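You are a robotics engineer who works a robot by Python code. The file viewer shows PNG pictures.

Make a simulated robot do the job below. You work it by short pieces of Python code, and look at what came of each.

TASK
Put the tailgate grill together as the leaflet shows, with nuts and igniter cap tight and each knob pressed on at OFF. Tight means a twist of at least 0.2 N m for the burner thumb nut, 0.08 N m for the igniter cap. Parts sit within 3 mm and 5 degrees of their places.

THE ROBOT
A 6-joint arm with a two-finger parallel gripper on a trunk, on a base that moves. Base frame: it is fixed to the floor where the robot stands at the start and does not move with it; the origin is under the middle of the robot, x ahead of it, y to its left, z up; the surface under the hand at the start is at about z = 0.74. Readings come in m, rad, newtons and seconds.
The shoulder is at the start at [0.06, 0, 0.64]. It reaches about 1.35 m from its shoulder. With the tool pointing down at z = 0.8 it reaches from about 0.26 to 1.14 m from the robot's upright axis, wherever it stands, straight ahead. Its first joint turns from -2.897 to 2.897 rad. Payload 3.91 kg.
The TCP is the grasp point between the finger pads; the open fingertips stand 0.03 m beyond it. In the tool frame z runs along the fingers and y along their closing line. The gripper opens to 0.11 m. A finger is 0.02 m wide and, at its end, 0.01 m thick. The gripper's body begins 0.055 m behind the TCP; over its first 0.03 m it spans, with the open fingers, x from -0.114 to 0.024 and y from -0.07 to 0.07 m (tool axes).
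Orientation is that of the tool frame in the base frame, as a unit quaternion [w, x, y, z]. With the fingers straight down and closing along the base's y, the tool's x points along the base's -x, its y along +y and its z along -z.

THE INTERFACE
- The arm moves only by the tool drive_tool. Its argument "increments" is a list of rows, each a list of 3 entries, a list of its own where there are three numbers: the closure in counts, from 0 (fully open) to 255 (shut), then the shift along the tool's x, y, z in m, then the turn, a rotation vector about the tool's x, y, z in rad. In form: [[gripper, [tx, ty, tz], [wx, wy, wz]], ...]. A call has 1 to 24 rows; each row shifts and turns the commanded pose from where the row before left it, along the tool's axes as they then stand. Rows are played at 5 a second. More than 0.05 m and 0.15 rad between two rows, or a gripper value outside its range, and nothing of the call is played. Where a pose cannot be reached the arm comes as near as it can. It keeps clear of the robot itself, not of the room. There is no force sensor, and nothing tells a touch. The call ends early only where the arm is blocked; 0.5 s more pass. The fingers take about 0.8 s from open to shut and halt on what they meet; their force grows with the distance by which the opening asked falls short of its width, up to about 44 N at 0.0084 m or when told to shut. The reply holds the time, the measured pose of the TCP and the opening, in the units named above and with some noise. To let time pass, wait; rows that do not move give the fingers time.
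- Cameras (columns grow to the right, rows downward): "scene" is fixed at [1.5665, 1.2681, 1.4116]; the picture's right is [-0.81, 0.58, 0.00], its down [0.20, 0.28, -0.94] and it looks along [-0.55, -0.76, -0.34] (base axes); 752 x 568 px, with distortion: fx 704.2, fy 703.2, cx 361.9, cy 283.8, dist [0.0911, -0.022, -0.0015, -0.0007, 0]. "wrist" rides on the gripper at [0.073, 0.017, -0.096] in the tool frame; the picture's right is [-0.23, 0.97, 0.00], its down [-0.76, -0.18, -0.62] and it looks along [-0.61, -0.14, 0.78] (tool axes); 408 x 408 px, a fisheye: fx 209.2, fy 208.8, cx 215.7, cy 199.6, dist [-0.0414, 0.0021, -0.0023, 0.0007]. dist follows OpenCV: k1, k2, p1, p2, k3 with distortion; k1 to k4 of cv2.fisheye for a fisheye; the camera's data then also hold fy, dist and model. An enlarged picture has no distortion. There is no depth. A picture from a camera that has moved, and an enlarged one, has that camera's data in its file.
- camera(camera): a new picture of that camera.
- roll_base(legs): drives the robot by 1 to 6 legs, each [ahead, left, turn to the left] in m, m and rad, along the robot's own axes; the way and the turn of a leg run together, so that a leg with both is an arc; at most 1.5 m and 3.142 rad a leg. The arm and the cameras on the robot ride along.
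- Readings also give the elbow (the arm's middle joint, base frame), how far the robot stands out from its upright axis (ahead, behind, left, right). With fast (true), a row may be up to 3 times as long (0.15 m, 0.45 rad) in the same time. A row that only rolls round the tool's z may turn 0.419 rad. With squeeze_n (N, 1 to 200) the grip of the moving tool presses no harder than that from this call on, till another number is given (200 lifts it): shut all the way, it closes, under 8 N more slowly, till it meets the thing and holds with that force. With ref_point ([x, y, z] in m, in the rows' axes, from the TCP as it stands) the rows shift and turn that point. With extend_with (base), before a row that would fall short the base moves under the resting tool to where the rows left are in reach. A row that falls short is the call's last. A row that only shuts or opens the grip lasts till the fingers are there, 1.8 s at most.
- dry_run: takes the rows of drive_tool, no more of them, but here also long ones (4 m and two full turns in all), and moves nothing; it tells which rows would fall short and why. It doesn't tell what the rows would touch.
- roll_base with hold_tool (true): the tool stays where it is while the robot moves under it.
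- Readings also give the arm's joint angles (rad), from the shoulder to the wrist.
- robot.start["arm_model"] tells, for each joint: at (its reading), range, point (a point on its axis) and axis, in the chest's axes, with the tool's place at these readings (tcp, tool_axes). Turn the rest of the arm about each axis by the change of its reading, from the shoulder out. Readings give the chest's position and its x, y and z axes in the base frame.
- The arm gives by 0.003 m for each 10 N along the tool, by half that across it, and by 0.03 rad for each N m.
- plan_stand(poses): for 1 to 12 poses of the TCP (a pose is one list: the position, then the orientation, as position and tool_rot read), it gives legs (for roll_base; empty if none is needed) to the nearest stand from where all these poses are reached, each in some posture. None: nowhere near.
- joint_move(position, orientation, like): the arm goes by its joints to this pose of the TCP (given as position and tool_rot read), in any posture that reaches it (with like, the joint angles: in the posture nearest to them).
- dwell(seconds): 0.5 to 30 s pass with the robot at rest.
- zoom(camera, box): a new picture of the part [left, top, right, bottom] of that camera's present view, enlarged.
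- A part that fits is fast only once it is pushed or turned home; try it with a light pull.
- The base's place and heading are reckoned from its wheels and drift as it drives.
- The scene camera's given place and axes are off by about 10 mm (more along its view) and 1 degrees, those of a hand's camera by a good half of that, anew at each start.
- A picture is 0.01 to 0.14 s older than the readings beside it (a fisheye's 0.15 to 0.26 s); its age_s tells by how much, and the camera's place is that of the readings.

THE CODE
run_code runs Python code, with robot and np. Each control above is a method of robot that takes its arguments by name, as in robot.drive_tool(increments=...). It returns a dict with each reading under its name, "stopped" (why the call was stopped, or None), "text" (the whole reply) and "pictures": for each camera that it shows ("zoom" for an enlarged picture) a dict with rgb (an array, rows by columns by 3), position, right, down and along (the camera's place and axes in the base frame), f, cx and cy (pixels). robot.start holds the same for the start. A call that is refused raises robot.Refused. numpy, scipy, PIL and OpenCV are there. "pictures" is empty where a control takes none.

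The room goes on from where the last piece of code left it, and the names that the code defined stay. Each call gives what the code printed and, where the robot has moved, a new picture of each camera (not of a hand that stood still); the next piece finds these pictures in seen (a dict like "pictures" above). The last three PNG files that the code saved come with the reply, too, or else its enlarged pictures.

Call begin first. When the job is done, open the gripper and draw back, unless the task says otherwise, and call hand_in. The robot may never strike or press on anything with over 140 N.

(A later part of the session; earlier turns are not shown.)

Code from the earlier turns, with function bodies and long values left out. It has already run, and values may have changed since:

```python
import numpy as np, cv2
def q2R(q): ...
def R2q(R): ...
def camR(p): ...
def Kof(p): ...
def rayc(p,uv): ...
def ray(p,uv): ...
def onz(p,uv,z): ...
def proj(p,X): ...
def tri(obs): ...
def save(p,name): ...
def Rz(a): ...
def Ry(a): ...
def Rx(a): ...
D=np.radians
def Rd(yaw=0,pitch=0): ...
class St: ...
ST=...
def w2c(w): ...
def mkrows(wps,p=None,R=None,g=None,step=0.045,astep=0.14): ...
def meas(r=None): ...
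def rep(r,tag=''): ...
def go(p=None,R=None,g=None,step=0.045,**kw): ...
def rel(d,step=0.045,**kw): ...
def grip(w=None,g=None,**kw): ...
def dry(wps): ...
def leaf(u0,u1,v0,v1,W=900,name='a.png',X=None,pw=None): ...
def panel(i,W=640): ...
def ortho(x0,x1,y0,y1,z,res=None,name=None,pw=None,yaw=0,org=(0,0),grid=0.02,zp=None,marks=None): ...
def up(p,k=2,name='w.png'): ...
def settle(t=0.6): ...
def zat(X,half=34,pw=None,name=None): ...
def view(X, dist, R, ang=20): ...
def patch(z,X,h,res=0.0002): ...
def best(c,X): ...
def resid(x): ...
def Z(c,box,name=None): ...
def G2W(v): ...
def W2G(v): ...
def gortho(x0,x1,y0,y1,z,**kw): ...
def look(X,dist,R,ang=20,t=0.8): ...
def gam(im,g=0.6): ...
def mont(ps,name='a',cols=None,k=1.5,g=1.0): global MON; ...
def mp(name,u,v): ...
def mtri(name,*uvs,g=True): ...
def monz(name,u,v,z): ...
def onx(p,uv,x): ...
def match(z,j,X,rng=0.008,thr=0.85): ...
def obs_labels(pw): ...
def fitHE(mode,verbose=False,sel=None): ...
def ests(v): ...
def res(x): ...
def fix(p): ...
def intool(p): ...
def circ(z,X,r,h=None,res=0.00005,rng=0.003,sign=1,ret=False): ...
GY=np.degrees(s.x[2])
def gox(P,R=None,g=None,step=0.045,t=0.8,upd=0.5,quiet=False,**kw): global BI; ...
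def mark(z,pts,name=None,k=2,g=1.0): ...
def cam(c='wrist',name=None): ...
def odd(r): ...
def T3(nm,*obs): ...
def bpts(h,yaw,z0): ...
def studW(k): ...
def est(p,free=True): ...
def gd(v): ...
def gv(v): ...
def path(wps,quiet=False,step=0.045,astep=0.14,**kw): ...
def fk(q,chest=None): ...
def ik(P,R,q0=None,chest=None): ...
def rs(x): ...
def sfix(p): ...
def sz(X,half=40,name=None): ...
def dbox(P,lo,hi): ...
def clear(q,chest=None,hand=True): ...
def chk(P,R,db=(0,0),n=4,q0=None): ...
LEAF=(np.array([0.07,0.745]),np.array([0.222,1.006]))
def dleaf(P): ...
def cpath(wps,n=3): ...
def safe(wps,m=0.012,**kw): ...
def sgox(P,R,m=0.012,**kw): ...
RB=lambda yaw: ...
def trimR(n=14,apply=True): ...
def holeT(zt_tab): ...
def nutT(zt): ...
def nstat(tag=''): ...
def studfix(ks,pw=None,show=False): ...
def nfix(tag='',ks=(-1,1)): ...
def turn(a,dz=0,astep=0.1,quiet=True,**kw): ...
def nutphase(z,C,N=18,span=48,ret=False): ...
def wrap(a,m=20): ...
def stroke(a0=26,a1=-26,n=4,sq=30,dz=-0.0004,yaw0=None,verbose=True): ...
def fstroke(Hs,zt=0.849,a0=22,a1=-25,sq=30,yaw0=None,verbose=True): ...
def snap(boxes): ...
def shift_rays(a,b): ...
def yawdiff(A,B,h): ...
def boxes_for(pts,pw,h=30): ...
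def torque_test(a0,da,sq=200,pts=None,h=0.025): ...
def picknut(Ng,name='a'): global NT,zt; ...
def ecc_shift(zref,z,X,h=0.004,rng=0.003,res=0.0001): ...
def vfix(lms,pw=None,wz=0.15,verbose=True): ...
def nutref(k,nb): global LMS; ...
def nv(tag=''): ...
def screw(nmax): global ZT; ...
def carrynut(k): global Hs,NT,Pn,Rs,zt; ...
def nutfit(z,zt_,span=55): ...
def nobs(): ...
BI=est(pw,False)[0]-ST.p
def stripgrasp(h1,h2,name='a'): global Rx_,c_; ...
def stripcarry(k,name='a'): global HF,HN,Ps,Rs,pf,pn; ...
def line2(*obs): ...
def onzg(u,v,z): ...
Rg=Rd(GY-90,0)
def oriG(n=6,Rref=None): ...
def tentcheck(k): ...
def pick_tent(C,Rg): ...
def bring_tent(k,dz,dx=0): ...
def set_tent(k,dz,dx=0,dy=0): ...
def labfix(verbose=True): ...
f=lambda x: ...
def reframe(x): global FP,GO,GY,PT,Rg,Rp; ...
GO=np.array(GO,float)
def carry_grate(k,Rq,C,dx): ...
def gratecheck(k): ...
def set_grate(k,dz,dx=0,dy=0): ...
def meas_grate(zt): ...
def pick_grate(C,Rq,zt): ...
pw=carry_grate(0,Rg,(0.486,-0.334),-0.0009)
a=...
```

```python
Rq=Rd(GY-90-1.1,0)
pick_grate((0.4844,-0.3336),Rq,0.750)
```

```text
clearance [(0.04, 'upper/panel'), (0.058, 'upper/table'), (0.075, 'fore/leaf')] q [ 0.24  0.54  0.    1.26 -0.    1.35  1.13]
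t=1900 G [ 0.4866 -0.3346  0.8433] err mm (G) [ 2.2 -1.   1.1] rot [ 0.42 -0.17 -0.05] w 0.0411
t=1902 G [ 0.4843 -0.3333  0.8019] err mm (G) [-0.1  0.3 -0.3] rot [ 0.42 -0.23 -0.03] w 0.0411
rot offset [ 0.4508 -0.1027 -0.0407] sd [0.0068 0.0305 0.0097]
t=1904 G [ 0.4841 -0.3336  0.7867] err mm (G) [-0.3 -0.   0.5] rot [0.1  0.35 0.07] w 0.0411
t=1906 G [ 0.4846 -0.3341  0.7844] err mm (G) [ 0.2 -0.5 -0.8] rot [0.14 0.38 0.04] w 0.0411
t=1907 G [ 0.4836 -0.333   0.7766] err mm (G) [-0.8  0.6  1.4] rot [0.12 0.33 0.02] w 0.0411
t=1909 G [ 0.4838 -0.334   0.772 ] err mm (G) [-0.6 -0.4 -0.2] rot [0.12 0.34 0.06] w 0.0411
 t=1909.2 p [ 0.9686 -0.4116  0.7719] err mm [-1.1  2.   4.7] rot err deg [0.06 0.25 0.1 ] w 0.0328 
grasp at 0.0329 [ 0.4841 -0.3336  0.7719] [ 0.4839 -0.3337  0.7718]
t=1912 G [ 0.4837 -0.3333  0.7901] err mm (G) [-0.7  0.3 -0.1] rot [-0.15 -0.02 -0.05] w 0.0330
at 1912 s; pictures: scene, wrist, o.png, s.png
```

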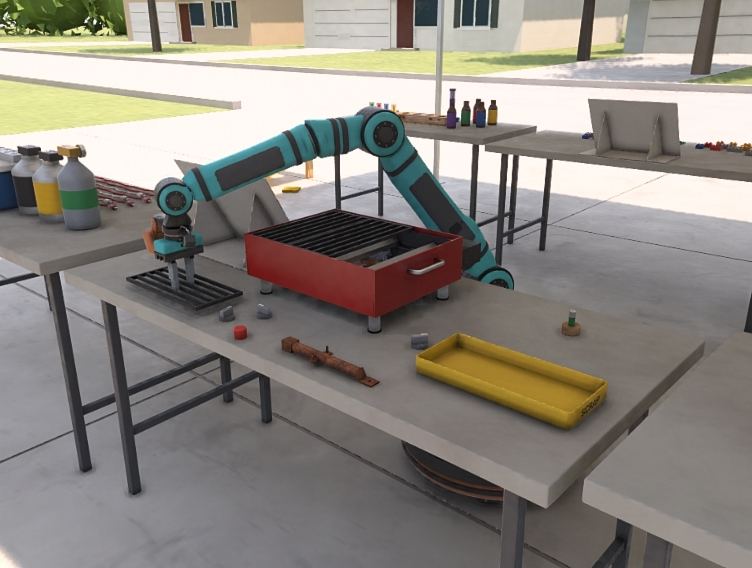

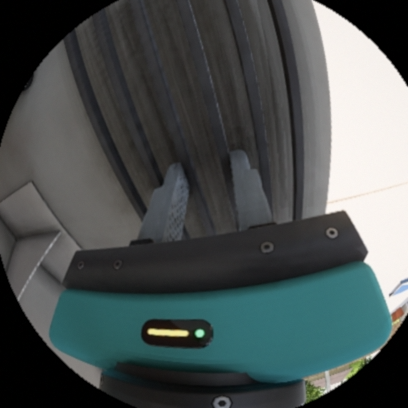

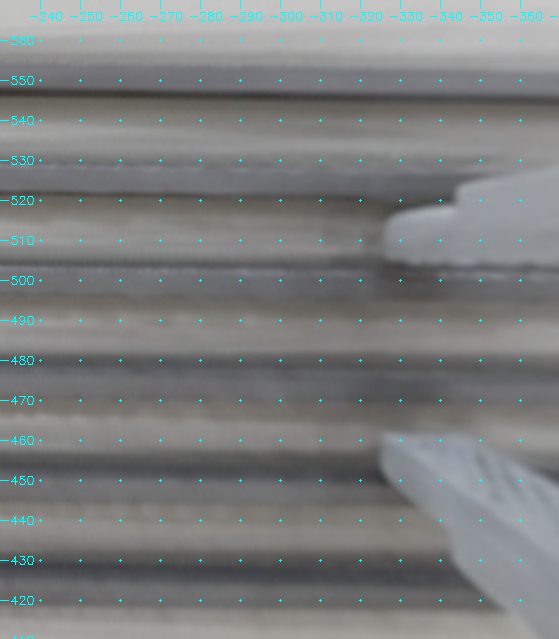

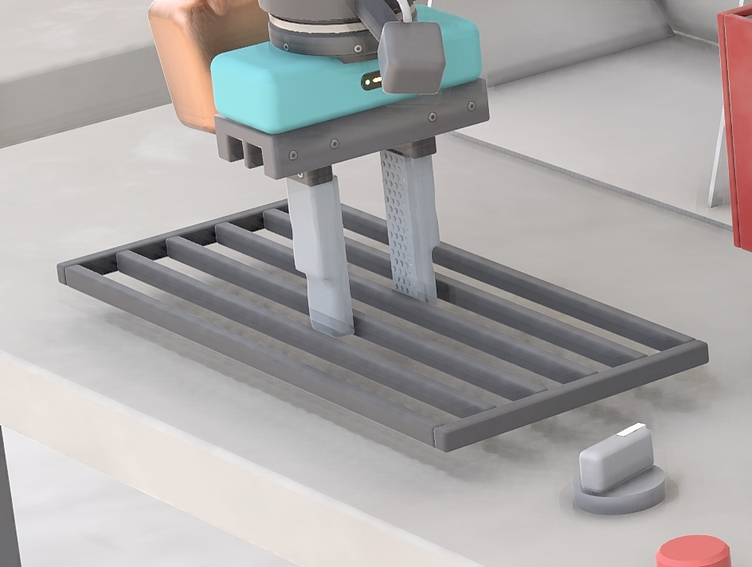

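```python
pw=carry_grate(1,Rq,(0.4844,-0.3336),-0.0003)
a=gortho(0.08,0.28,0.055,0.225,pw['tcp'][2]-0.0218,pw=pw,res=0.00022,grid=0.02,marks=[(x,0.14+s*0.068) for x in (0.1,0.15,0.2,0.25) for s in (-1,1)]); save(gam(a,0.6),'w.png')
```

```text
clearance [(0.048, 'upper/panel'), (0.064, 'upper/table'), (0.068, 'fore/leaf')] q [-0.37 -0.12  0.    1.87  0.    1.39  0.14]
 t=1923.2 p [ 0.5937 -0.0102  0.9747] err mm [-1.2  2.7  4.7] rot err deg [-0.48  0.18 -0.48] w 0.0330 
t=1925 G [0.2088 0.1409 0.9694] err mm (G) [ 1.3  0.9 -0.6] rot [-0.16  0.09 -0.12] w 0.0330
t=1926 G [0.2086 0.1415 0.9507] err mm (G) [1.1 1.5 0.7] rot [-0.16  0.14 -0.13] w 0.0330
rot offset [-0.1809  0.0809 -0.1253] sd [0.0081 0.0249 0.0023]
t=1928 G [0.2063 0.1405 0.9397] err mm (G) [-1.2  0.5 -0.3] rot [-0.17  0.13 -0.13] w 0.0330
t=1930 G [0.209  0.1401 0.9371] err mm (G) [1.5 0.1 0.1] rot [-0.15  0.14 -0.12] w 0.0330
at 1930 s; pictures: scene, wrist, s.png, w.png
```

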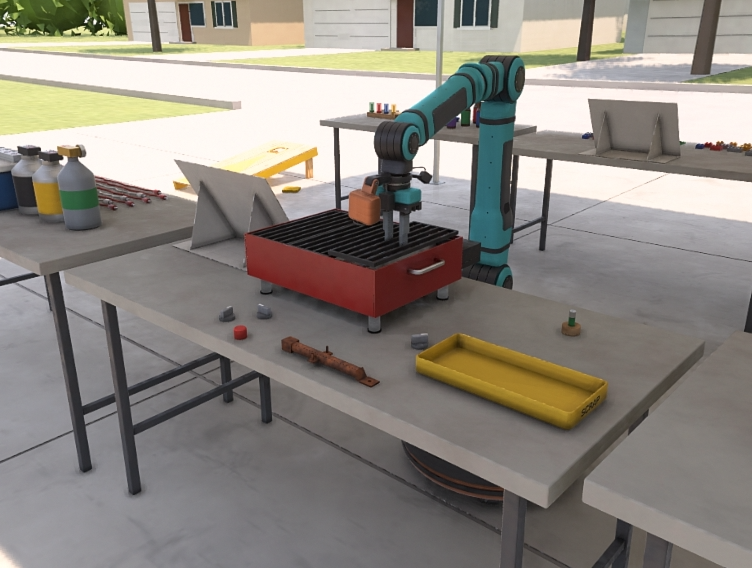

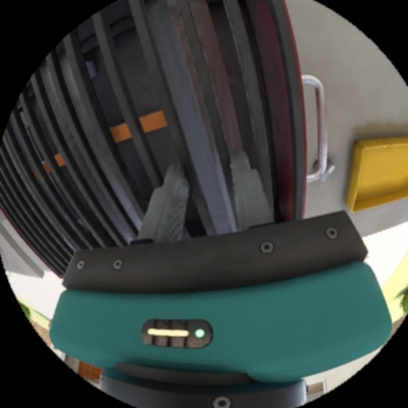

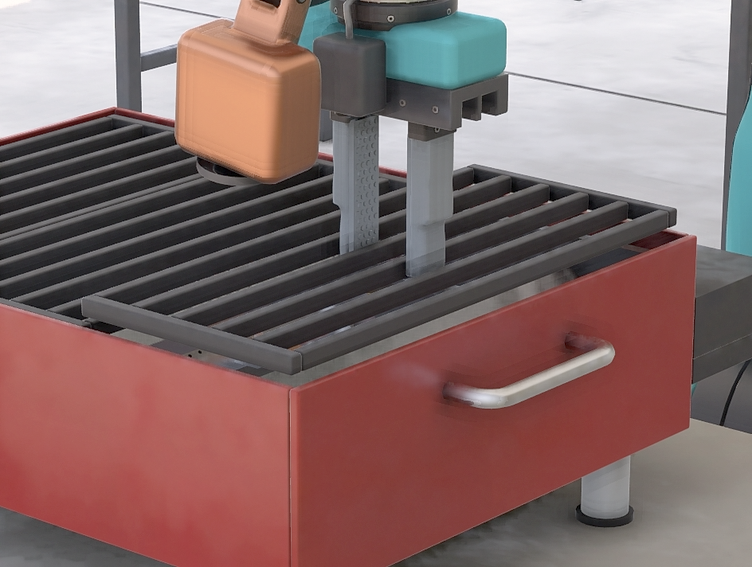

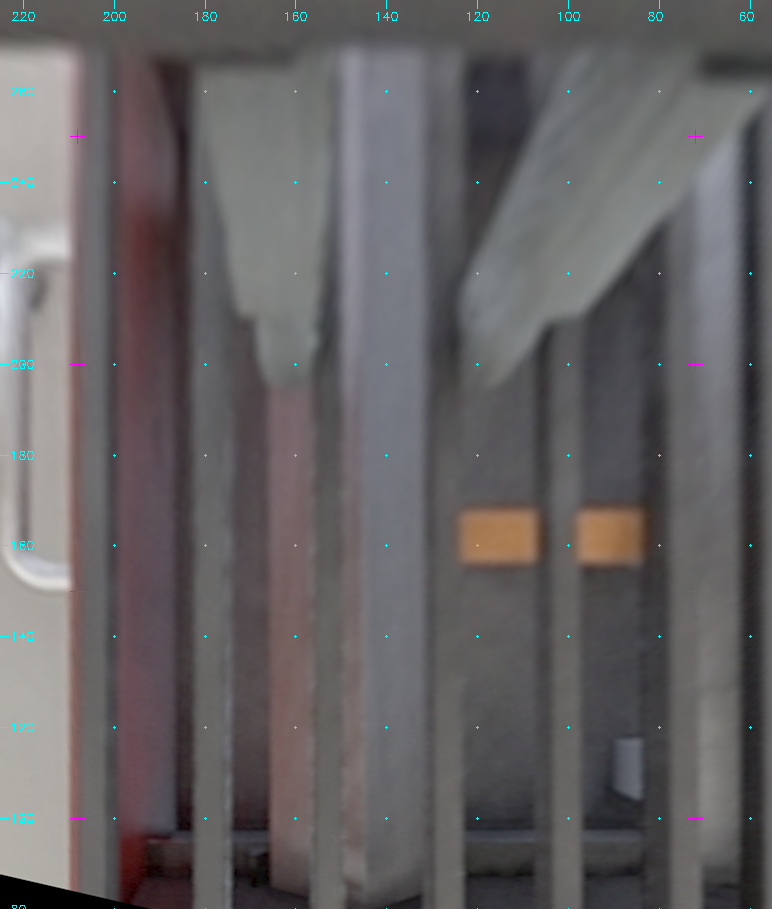

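```python
set_grate(1,0.0318,-0.0003,0.0)
```

```text
t=1932 G [0.2072 0.1413 0.9287] err mm (G) [-0.3  1.3  0.9] rot [-0.14  0.12 -0.14] w 0.0330
t=1933 G [0.2073 0.1393 0.9218] err mm (G) [-0.2 -0.7 -1. ] rot [-0.13  0.11 -0.15] w 0.0330
t=1935 G [0.2073 0.1398 0.9196] err mm (G) [-0.2 -0.2  1.8] rot [-0.12  0.03 -0.08] w 0.0329
z 0.9195874299983526 wanted 0.9198000000000001
 t=1935.5 p [ 0.5931 -0.0119  0.9163] err mm [-1.   3.   3.6] rot err deg [-0.11 -0.01 -0.14] w 0.0411 
 t=1937.3 p [ 0.5935 -0.0126  0.937 ] err mm [-0.6  2.3  4.3] rot err deg [-0.11 -0.01 -0.14] w 0.0411 
t=1939 G [0.2057 0.1403 0.9786] err mm (G) [-1.8  0.3 -1.4] rot [-0.13  0.02 -0.12] w 0.0411
at 1944 s; pictures: scene, wrist, s.png, o.png
```

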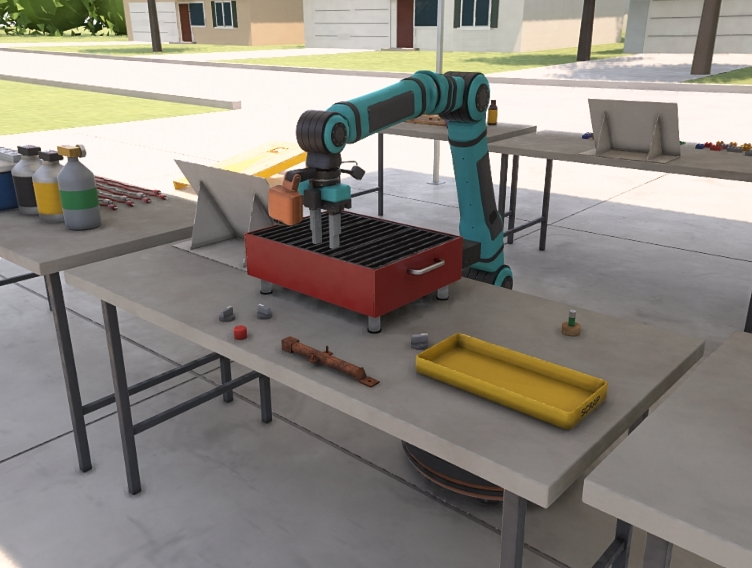

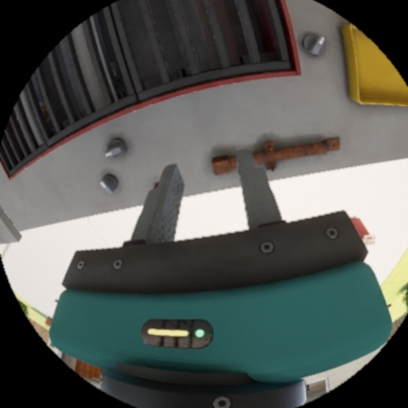

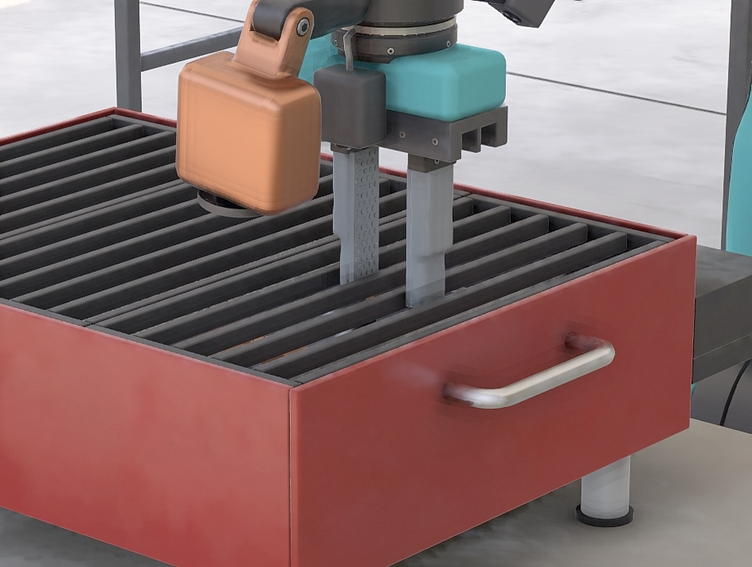

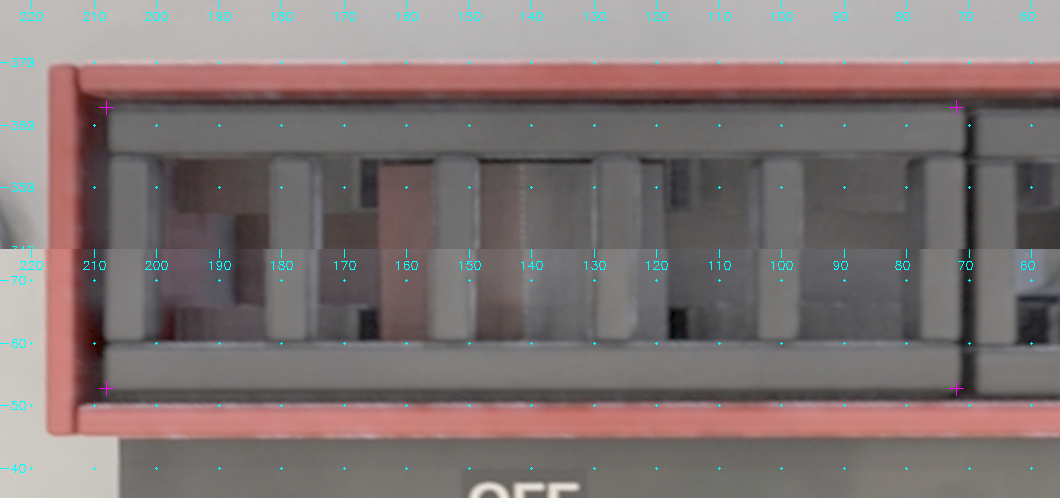

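```python
Rl=Rd(GY-50,25)
P=G2W([0.02,-0.33,0.99])
print(cpath([(G2W([0.15,-0.05,1.03])-BI,Rd(GY-20,10)),(G2W([0.0,-0.2,1.03])-BI,Rl),(P-BI,Rl)]))
safe([(G2W([0.15,-0.05,1.03])-BI,Rd(GY-20,10)),(G2W([0.0,-0.2,1.03])-BI,Rl),(P-BI,Rl)],m=0.03)
pw=gox(P,None); up(pw,2,'w.png')
```

```text
clearance [(0.121, 'upper/table'), (0.136, 'body/box'), (0.138, 'upper/panel')] q [ 0.65 -0.27  0.    2.02  0.    0.96 -0.  ]
0.121
clearance [(0.121, 'upper/table'), (0.136, 'body/box'), (0.138, 'upper/panel')] q [ 0.65 -0.27  0.    2.02  0.    0.96 -0.  ]
 t=1948.2 p [ 0.5165 -0.511   0.9903] err mm [0.6 3.9 4.8] rot err deg [-0.17  0.21  0.04] w 0.0411 
t=1949 G [ 0.0213 -0.3309  0.9909] err mm (G) [ 1.3 -0.9  0.9] rot [-0.05  0.2  -0.01] w 0.0411
at 1949 s; pictures: scene, wrist, w.png
```

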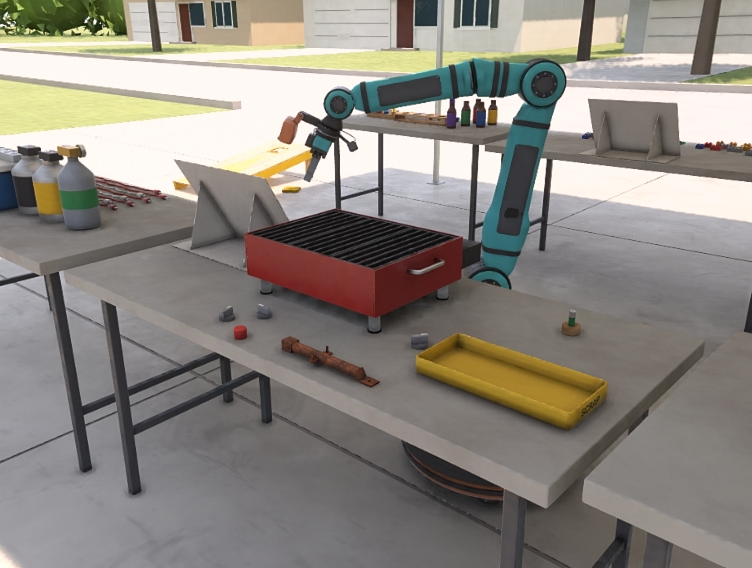

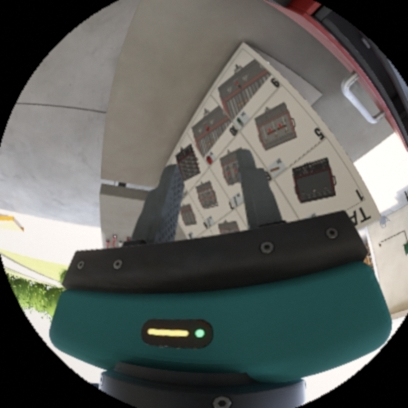

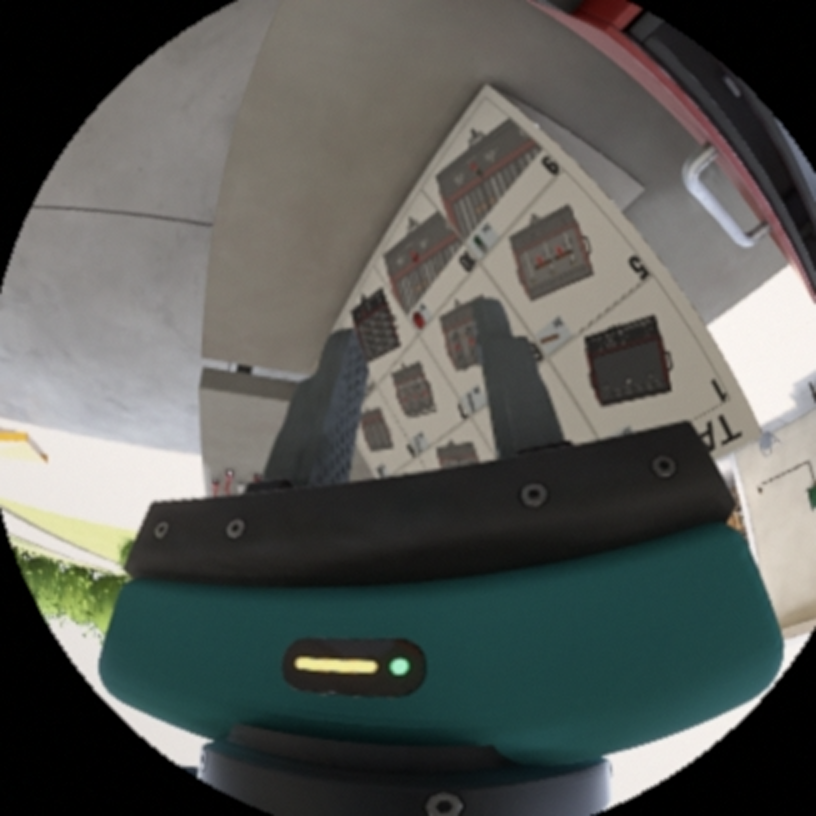

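```python
Rl=Rd(GY,40); P=G2W([-0.03,-0.54,0.96])
safe([(G2W([-0.03,-0.42,1.0])-BI,Rd(GY-20,35),0),(P-BI,Rl)],m=0.03)
pw=gox(P,None); up(pw,2,'w.png')
def leafview(y0,y1,s0,s1,res=0.0002):
    a,b=LEAF; u=(b-a)/np.linalg.norm(b-a)
    yy,ss=np.meshgrid(np.arange(y1,y0,-res),np.arange(s1,s0,-res))
    Pg=np.stack([a[0]+ss*u[0],yy,a[1]+ss*u[1]],-1); Pw=Pg@Rz(D(GY)).T+GO
    uv=proj(pw,Pw[::20,::20].reshape(-1,3)); zp=Z('wrist',[max(0,uv[:,0].min()-2),max(0,uv[:,1].min()-2),min(408,uv[:,0].max()+2),min(408,uv[:,1].max()+2)])
    m=proj(zp,Pw.reshape(-1,3)).reshape(*yy.shape,2).astype(np.float32); return cv2.remap(zp['rgb'],m[...,0],m[...,1],cv2.INTER_CUBIC)
save(gam(leafview(-0.72,-0.59,0.085,0.195,0.00013),0.7),'o.png')
save(gam(leafview(-0.62,-0.39,0.0,0.11,0.0002),0.7),'s.png')
```

```text
clearance [(0.147, 'body/box'), (0.152, 'upper/table'), (0.155, 'body/leaf')] q [ 1.1   0.07  0.    1.79  0.73  1.2  -1.58]
 t=1951.2 p [ 0.5139 -0.7274  0.9589] err mm [1.  3.1 3.9] rot err deg [ 0.1  -0.14  0.09] w 0.1097 
t=1952 G [-0.0281 -0.5396  0.9589] err mm (G) [ 1.9  0.4 -1.1] rot [ 0.03 -0.15 -0.01] w 0.1097
at 1952 s; pictures: scene, wrist, w.png, o.png, s.png
```

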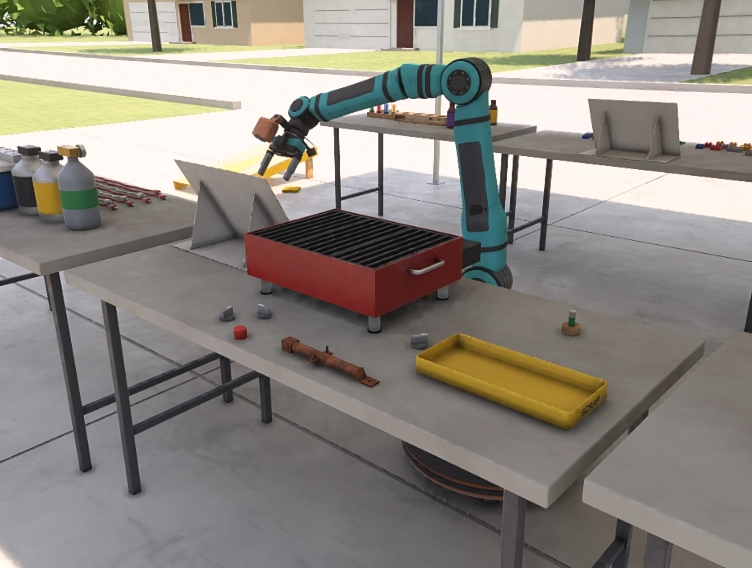

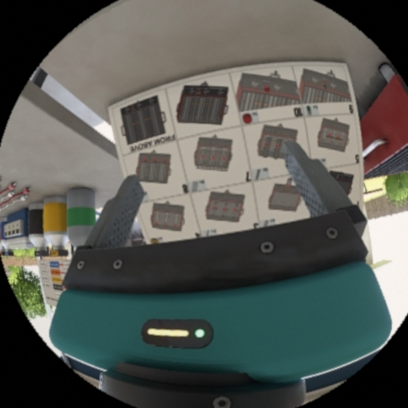

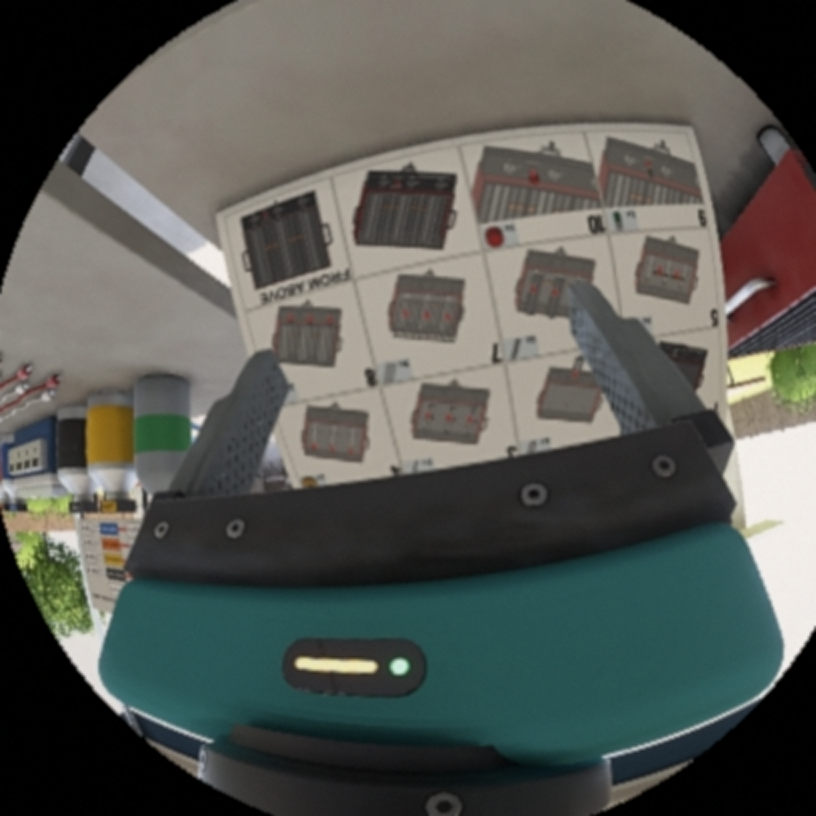

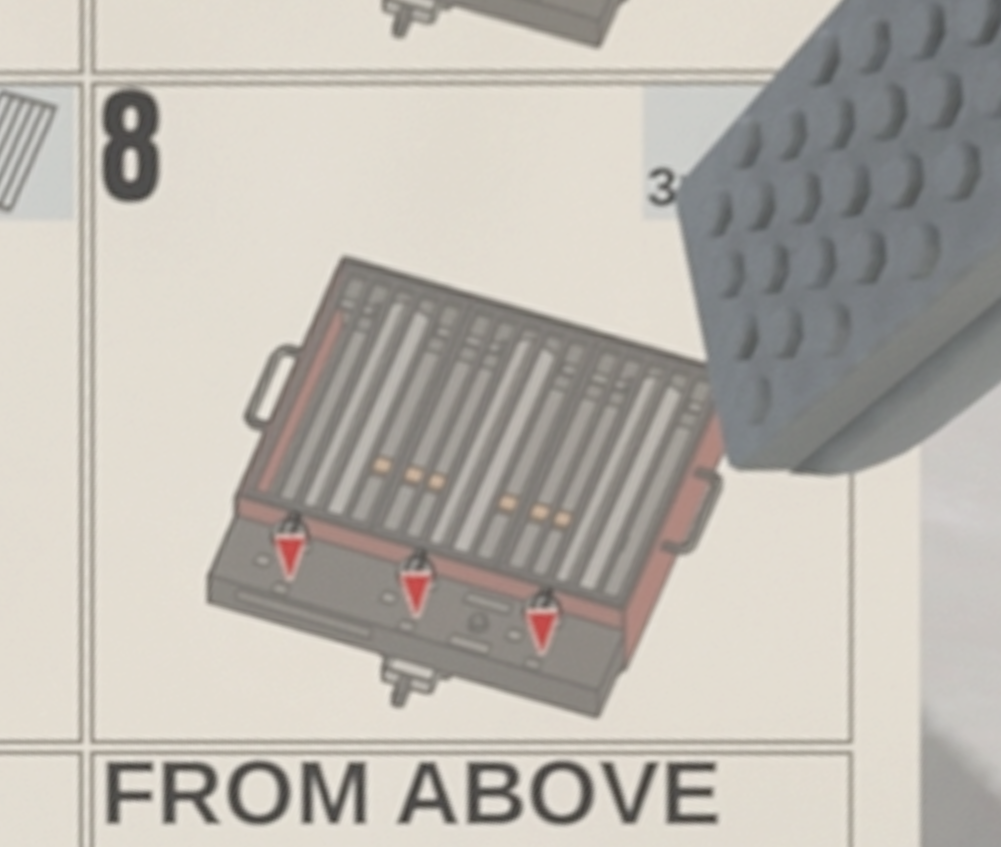

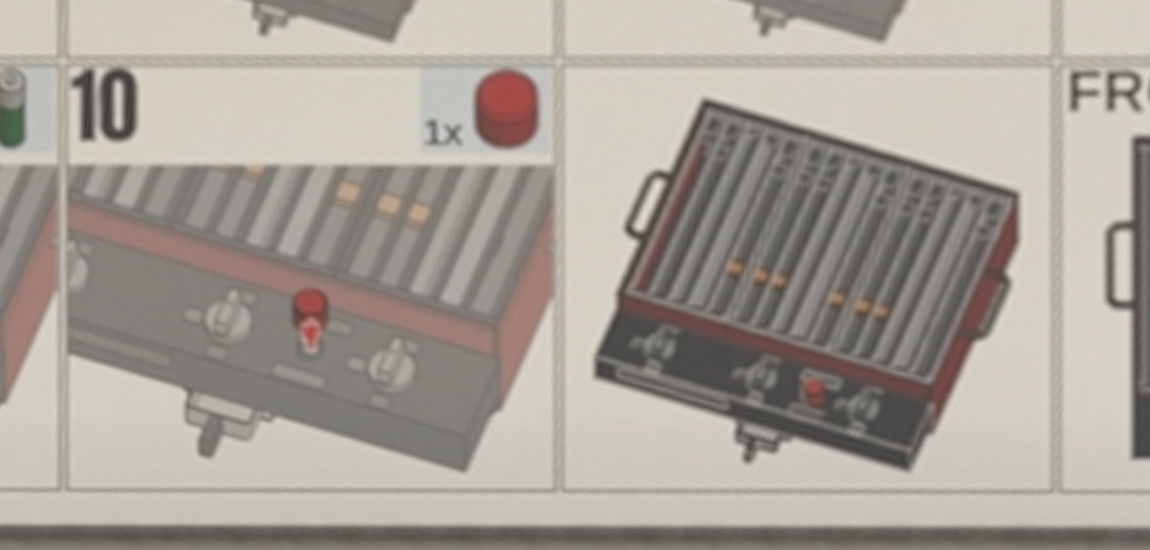

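```python
safe([(G2W([-0.02,-0.35,1.03])-BI,Rd(GY-10,25)),(G2W([0.12,0.0,1.03])-BI,Rd(GY,0),w2c(0.06)),(G2W([0.30,0.33,1.0])-BI,Rd(GY-45,0))],m=0.03)
K1=G2W([0.33,0.31,0.755])
ZZ=[]
for P,R in [((0.34,0.31,0.90),Rd(GY-90,0)),((0.34,0.335,0.85),Rd(GY-90,20)),((0.36,0.32,0.85),Rd(GY+180-360,0)) ][:2]:
    pw=sgox(G2W(P),R); pw=gox(G2W(P),None,quiet=True); ZZ.append(zat(K1,34,pw))
for P,R in [((0.385,0.31,0.85),Rd(GY,0)),((0.32,0.31,0.84),Rd(GY,20))]:
    pw=sgox(G2W(P),R); pw=gox(G2W(P),None,quiet=True); ZZ.append(zat(K1,34,pw))
mont(ZZ,'b',2,1.7,0.8)
```

```text
clearance [(0.134, 'upper/table'), (0.144, 'body/leaf'), (0.155, 'body/box')] q [-0.63  0.12  0.    1.57  0.    1.45  1.19]
 t=1958.3 p [0.6399 0.1913 1.001 ] err mm [-1.6  0.7  5.4] rot err deg [-0.25 -0.05  0.07] w 0.0598 
clearance [(0.055, 'body/box'), (0.095, 'neck/box'), (0.123, 'upper/table')] q [-0.58  0.19  0.    1.67  0.    1.29  1.93]
t=1961 G [0.34   0.3082 0.9005] err mm (G) [ 0.  -1.8  0.5] rot [-0.23  0.04 -0.17] w 0.0598
clearance [(0.048, 'body/box'), (0.099, 'neck/box'), (0.112, 'upper/table')] q [-0.7   0.28  0.    1.67 -0.31  1.37  2.14]
t=1964 G [0.3396 0.3351 0.8485] err mm (G) [-0.4  0.1 -1.5] rot [-0.21 -0.2  -0.09] w 0.0598
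clearance [(0.034, 'body/box'), (0.065, 'neck/box'), (0.107, 'cam/box')] q [-0.56  0.28  0.    1.64  0.    1.22  0.33]
t=1969 G [0.3848 0.3095 0.8508] err mm (G) [-0.2 -0.5  0.8] rot [-0.03 -0.01  0.1 ] w 0.0598
clearance [(0.034, 'body/box'), (0.058, 'neck/box'), (0.095, 'cam/box')] q [-0.63  0.09  0.    1.93 -0.19  0.81  0.51]
t=1972 G [0.3197 0.3097 0.841 ] err mm (G) [-0.3 -0.3  1. ] rot [0.17 0.04 0.07] w 0.0598
at 1974 s; pictures: scene, wrist, b.png
```

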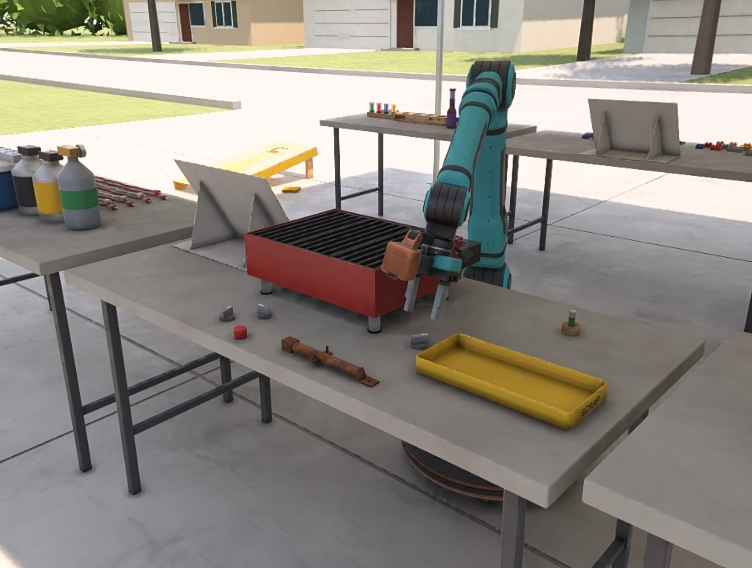

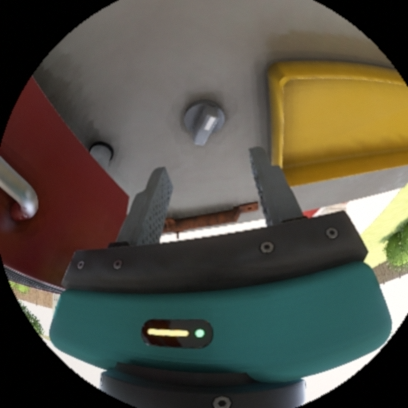

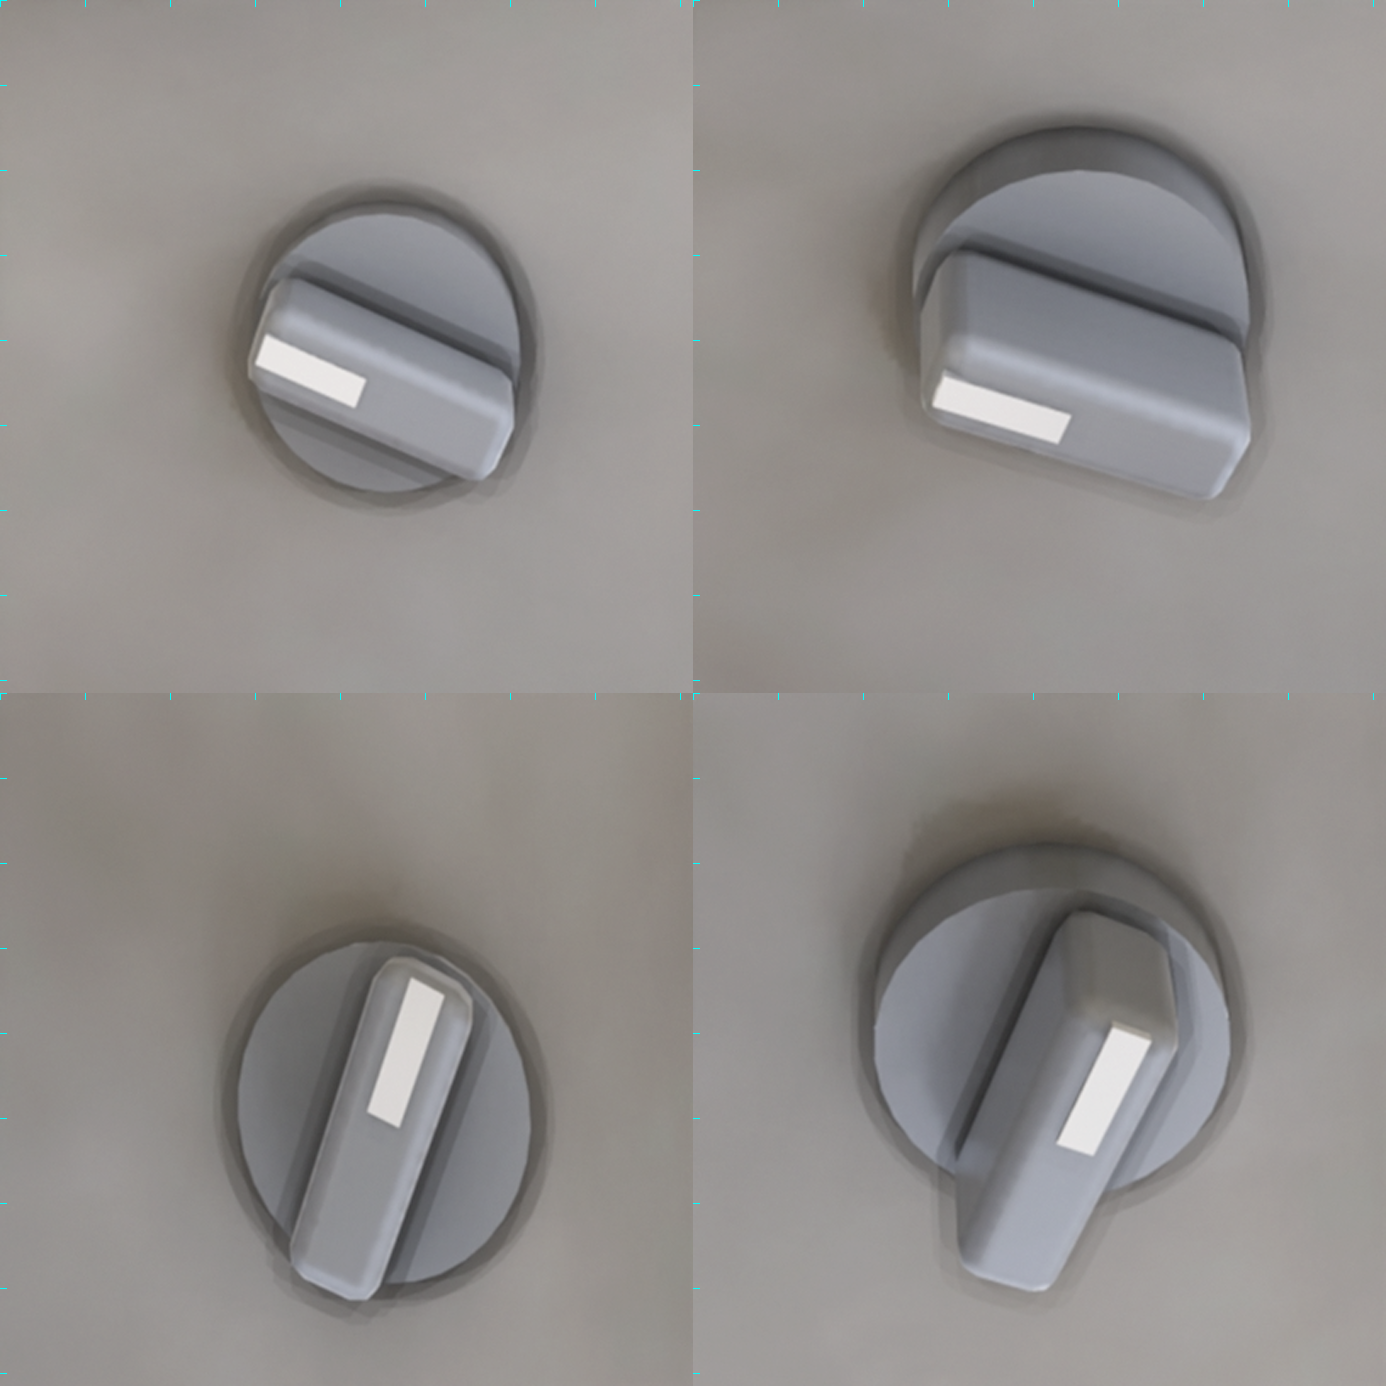

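```python
a1=mtri('b',(267,334),(945,375),(445,995),(1151,1041)); a2=mtri('b',(255,364),(932,405),(412,978),(1114,1027))
b1=mtri('b',(367,380),(1071,416),(399,1128),(1093,1156)); b2=mtri('b',(355,408),(1059,444),(367,1112),(1057,1143))
d=gv((a1+a2-b1-b2)/2); print('dir',d,np.degrees(np.arctan2(d[1],d[0])),'w',np.linalg.norm(a1-a2))
X0=(b1+b2)/2
for zt in (0.746,0.748,0.750):
  for r in (0.018,0.019,0.020):
    o=[circ(z,[X0[0],X0[1],zt],r,res=0.0001,rng=0.006,ret=True) for z in ZZ]
    print(zt,r,[ (np.round(W2G(y)[:2]*1000,1).tolist(),round(m,2)) for y,m,_ in o])
```

```text
W [0.6653 0.1912 0.7655] G [0.3215 0.3216 0.7655] [0.8, 0.3, 0.7, 0.1]
W [0.6635 0.1875 0.7657] G [0.319  0.3184 0.7657] [0.8, 0.4, 0.5, 0.2]
W [0.6781 0.1854 0.7657] G [0.3327 0.3131 0.7657] [0.8, 0.3, 0.6, 0.2]
W [0.6764 0.1817 0.7657] G [0.3303 0.3099 0.7657] [0.8, 0.3, 0.5, 0.3]
dir [-11.26   8.51  -0.06] 142.9190093221219 w 0.004013588331956358
0.746 0.018 [([335.2, 310.6], 0.26), ([335.1, 310.0], 0.24), ([334.3, 311.1], 0.24), ([329.7, 310.7], 0.19)]
0.746 0.019 [([334.0, 308.7], 0.43), ([334.0, 309.4], 0.33), ([333.4, 310.2], 0.53), ([334.6, 309.8], 0.5)]
0.746 0.02 [([334.6, 309.0], 0.18), ([333.6, 308.4], 0.22), ([333.0, 309.1], 0.1), ([334.1, 308.9], 0.18)]
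0.748 0.018 [([335.3, 311.0], 0.28), ([335.3, 311.4], 0.27), ([334.1, 311.0], 0.25), ([328.6, 310.8], 0.2)]
0.748 0.019 [([334.0, 309.3], 0.47), ([334.2, 310.7], 0.34), ([333.3, 310.4], 0.57), ([333.1, 310.0], 0.49)]
0.748 0.02 [([334.1, 308.2], 0.14), ([334.0, 309.5], 0.2), ([333.0, 309.0], 0.07), ([332.2, 309.2], 0.15)]
0.75 0.018 [([335.4, 311.3], 0.29), ([335.3, 312.8], 0.27), ([333.9, 311.0], 0.26), ([327.6, 311.1], 0.2)]
0.75 0.019 [([334.3, 310.0], 0.47), ([334.4, 312.0], 0.31), ([333.2, 310.5], 0.46), ([331.3, 310.3], 0.32)]
0.75 0.02 [([334.1, 308.6], 0.14), ([334.0, 310.8], 0.17), ([332.8, 309.1], 0.03), ([331.2, 308.7], 0.13)]
at 1974 s; pictures: none, as the robot has not moved
```

```python
def knob_meas(z,X,zt=0.748,rng=0.004):
    """centre of the disc and direction of the white pointer (G, deg)"""
    Y,m,im=circ(z,[X[0],X[1],zt],0.019,res=0.0001,rng=rng,ret=True)
    h=0.025; res=0.0001; g=np.arange(-h,h,res); xx,yy=np.meshgrid(g,g); P=np.stack([Y[0]+xx,Y[1]+yy,np.full_like(xx,zt+0.0177)],-1)
    mm=proj(z,P.reshape(-1,3)).reshape(*xx.shape,2).astype(np.float32); I=cv2.remap(z['rgb'],mm[...,0],mm[...,1],cv2.INTER_LINEAR).astype(np.float32).min(2)
    I=cv2.GaussianBlur(I,(0,0),1.5); I[np.hypot(xx,yy)>0.021]=0
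    top=np.percentile(I,99.3); M=(I>0.5*top+0.5*np.percentile(I[I>0],75)).astype(np.uint8); M=cv2.morphologyEx(M,cv2.MORPH_OPEN,np.ones((15,15),np.uint8))
    n,lab,st,ce=cv2.connectedComponentsWithStats(M); j=1+np.argmax(st[1:,4]); pts=np.c_[xx[lab==j],yy[lab==j]]
    c=pts.mean(0); w,V=np.linalg.eigh(np.cov(pts.T)); u=V[:,1]*np.sign(V[:,1]@c)
    return Y,np.degrees(np.arctan2(u[1],u[0])),np.degrees(np.arctan2(c[1],c[0])),m,np.hypot(*c)*1e3,np.sqrt(12*w)*1e3
for z in ZZ:
    Y,a,b,m,rc,sz_=knob_meas(z,G2W([0.3336,0.3101,0])); print(W2G(Y),a-GY,b-GY,m,rc,sz_)
Rk=Rd(GY+142.9,0); T=G2W([0.3336,0.3101,0.779])
chk(T,Rk,n=4)
safe([(G2W([0.34,0.32,0.95])-BI,Rd(GY+20,0),w2c(0.03)),(G2W([0.3336,0.3101,0.95])-BI,Rk)])
pw=sgox(T+[0,0,0.06],Rk); pw=gox(T+[0,0,0.03],None); trimR(2); pw=gox(T+[0,0,0.025],Rk)
z=zat(T-[0,0,0.025],40,pw); Y,a,b,m,rc,sz_=knob_meas(z,T); print(W2G(Y),a-GY,b-GY,m,rc,sz_)
mont([pw,z],'a',2,1.6)
```

```text
[0.334  0.3093 0.748 ] 143.2484569156845 145.17612887047733 0.45611480788573205 9.974166405904109 [ 4.0206 13.7464]
[0.3342 0.3107 0.748 ] 143.12489161879012 146.47403235016102 0.3325927562158116 9.775059131376656 [ 3.9583 13.7569]
[0.3334 0.3104 0.748 ] 143.2906333126404 143.79103065997612 0.5537968246892218 9.76059288955686 [ 3.9503 13.6963]
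[0.3332 0.31   0.748 ] 143.42123941598777 140.6955278968037 0.4771005677284605 9.33593343189767 [ 3.8851 13.6901]
[-0.58  0.24  0.    1.83  0.    1.07 -2.14] e0.000 [(0.014, 'cam/box'), (0.032, 'body/box'), (0.052, 'neck/box'), (0.06, 'wrist/box')]
clearance [(0.037, 'body/box'), (0.073, 'neck/box'), (0.099, 'cam/box')] q [-0.58  0.17  0.    1.61  0.    1.37 -2.14]
 t=1978.3 p [0.6817 0.1838 0.9503] err mm [3.1 3.6 4.7] rot err deg [0.02 0.11 0.2 ] w 0.0307 
clearance [(0.032, 'body/box'), (0.036, 'cam/box'), (0.06, 'neck/box')] q [-0.58  0.21  0.    1.76  0.    1.18 -2.14]
t=1980 G [0.3336 0.3113 0.8385] err mm (G) [-0.   1.2 -0.5] rot [-0.03  0.09  0.12] w 0.0307
t=1982 G [0.3341 0.3108 0.8101] err mm (G) [0.5 0.7 1.1] rot [-0.01  0.11  0.06] w 0.0307
rot offset [-0.0411  0.0915  0.0882] sd [0.0095 0.0158 0.0282]
t=1983 G [0.3325 0.3093 0.8039] err mm (G) [-1.1 -0.8 -0.1] rot [-0.01  0.07  0.09] w 0.0307
[0.3335 0.31   0.748 ] 143.19342418855416 142.3381215629576 0.28503887954576895 10.997648251326693 [ 3.8419 13.625 ]
at 1983 s; pictures: scene, wrist, a.png
```

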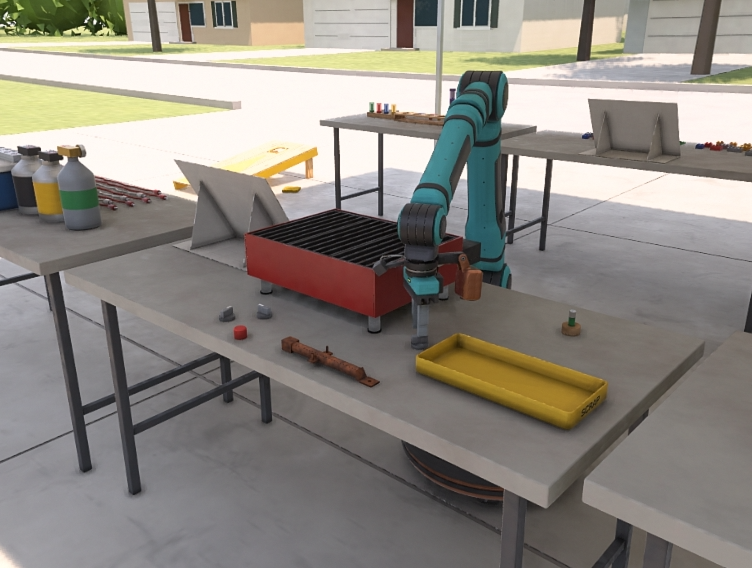

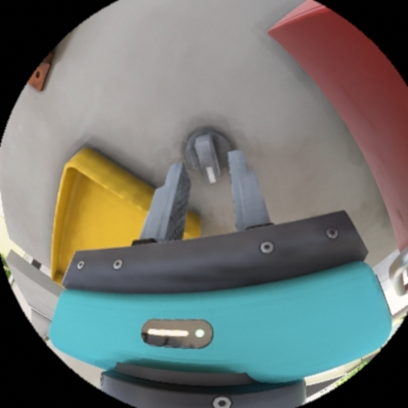

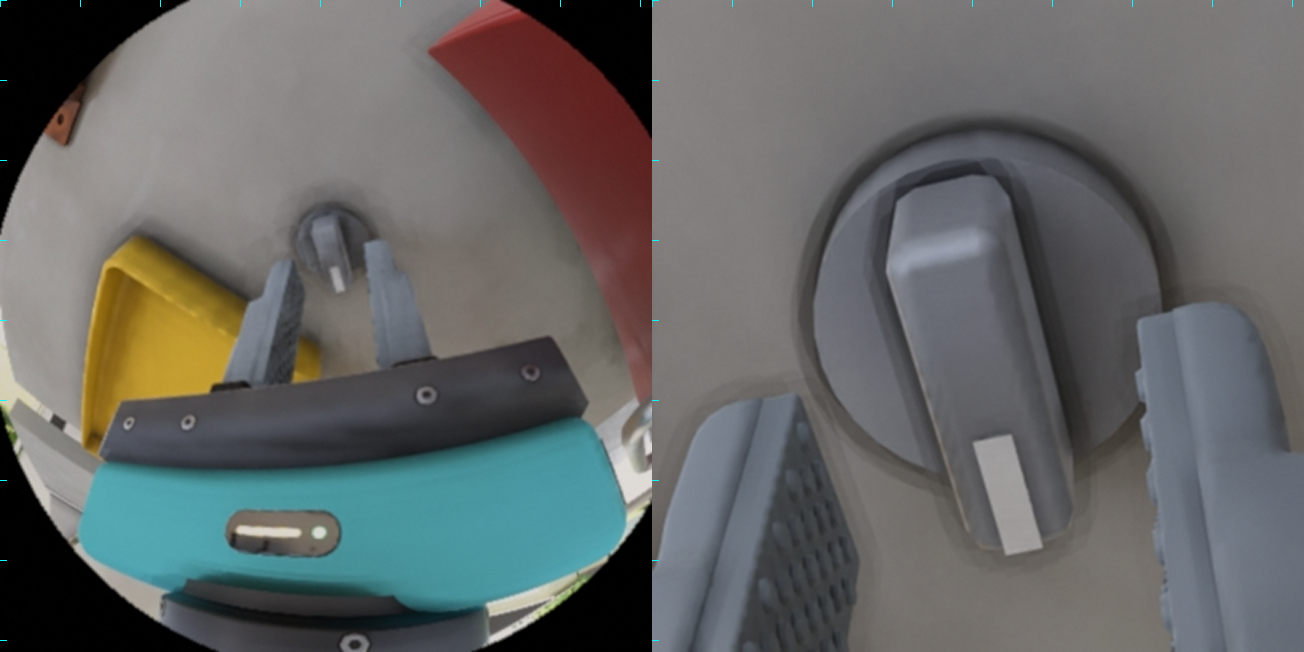

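```python
Rk=Rd(GY+143.2,0); T=G2W([0.3335,0.3100,0.7792])
pw=gox(T+[0,0,0.010],Rk,step=0.005)
s1=sz(G2W([0.37,0.25,0.86]),30)
pw=gox(T,None,step=0.004,upd=0)
r=grip(g=255,squeeze_n=40); settle(0.6); pw1=cam(); print('grasp at',ST.last['gripper_width'],W2G(pw1['tcp']),W2G(est(pw1,False)[0]))
KB=[176,125,244,193]
z0=intool(Z('wrist',[165,115,255,205]))
pw=gox(T+[0,0,0.05],None,step=0.01,upd=0)
z1=intool(Z('wrist',[165,115,255,205]))
mont([z0,z1],'a',2,1.6); save(s1,'s.png')
for z in (z0,z1):
    for zt in (0.030,0.0312,0.032):
        Y,m,im=circ(z,[0,0,zt],0.019,res=0.0001,rng=0.003,ret=True); print(zt,Y*1000,m)
```

```text
t=1985 G [0.3333 0.3102 0.7897] err mm (G) [-0.2  0.2  0.5] rot [-0.01  0.08 -0.2 ] w 0.0307
t=1987 G [0.3339 0.3105 0.7789] err mm (G) [ 0.4  0.5 -0.3] rot [ 0.    0.1  -0.17] w 0.0307
 t=1987.4 p [0.6806 0.1839 0.7785] err mm [1.6 4.4 4.2] rot err deg [-0.09  0.14 -0.21] w 0.0112 
grasp at 0.0112 [0.334  0.3103 0.7787] [0.3341 0.3104 0.7785]
t=1990 G [0.3341 0.3099 0.8274] err mm (G) [ 0.6 -0.1 -1.8] rot [-0.08  0.14 -0.19] w 0.0112
0.03 [ 1.2  0.5 30. ] 0.15454176615347917
0.0312 [ 0.9  0.3 31.2] 0.17570126954993165
0.032 [ 0.6  0.2 32. ] 0.1856786878268495
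0.03 [-2.6 -1.7 30. ] 0.056106968786248865
0.0312 [-3.2 -1.7 31.2] 0.061982431883119235
0.032 [-3.6 -1.7 32. ] 0.06517351140357068
at 1990 s; pictures: scene, wrist, a.png, s.png
```

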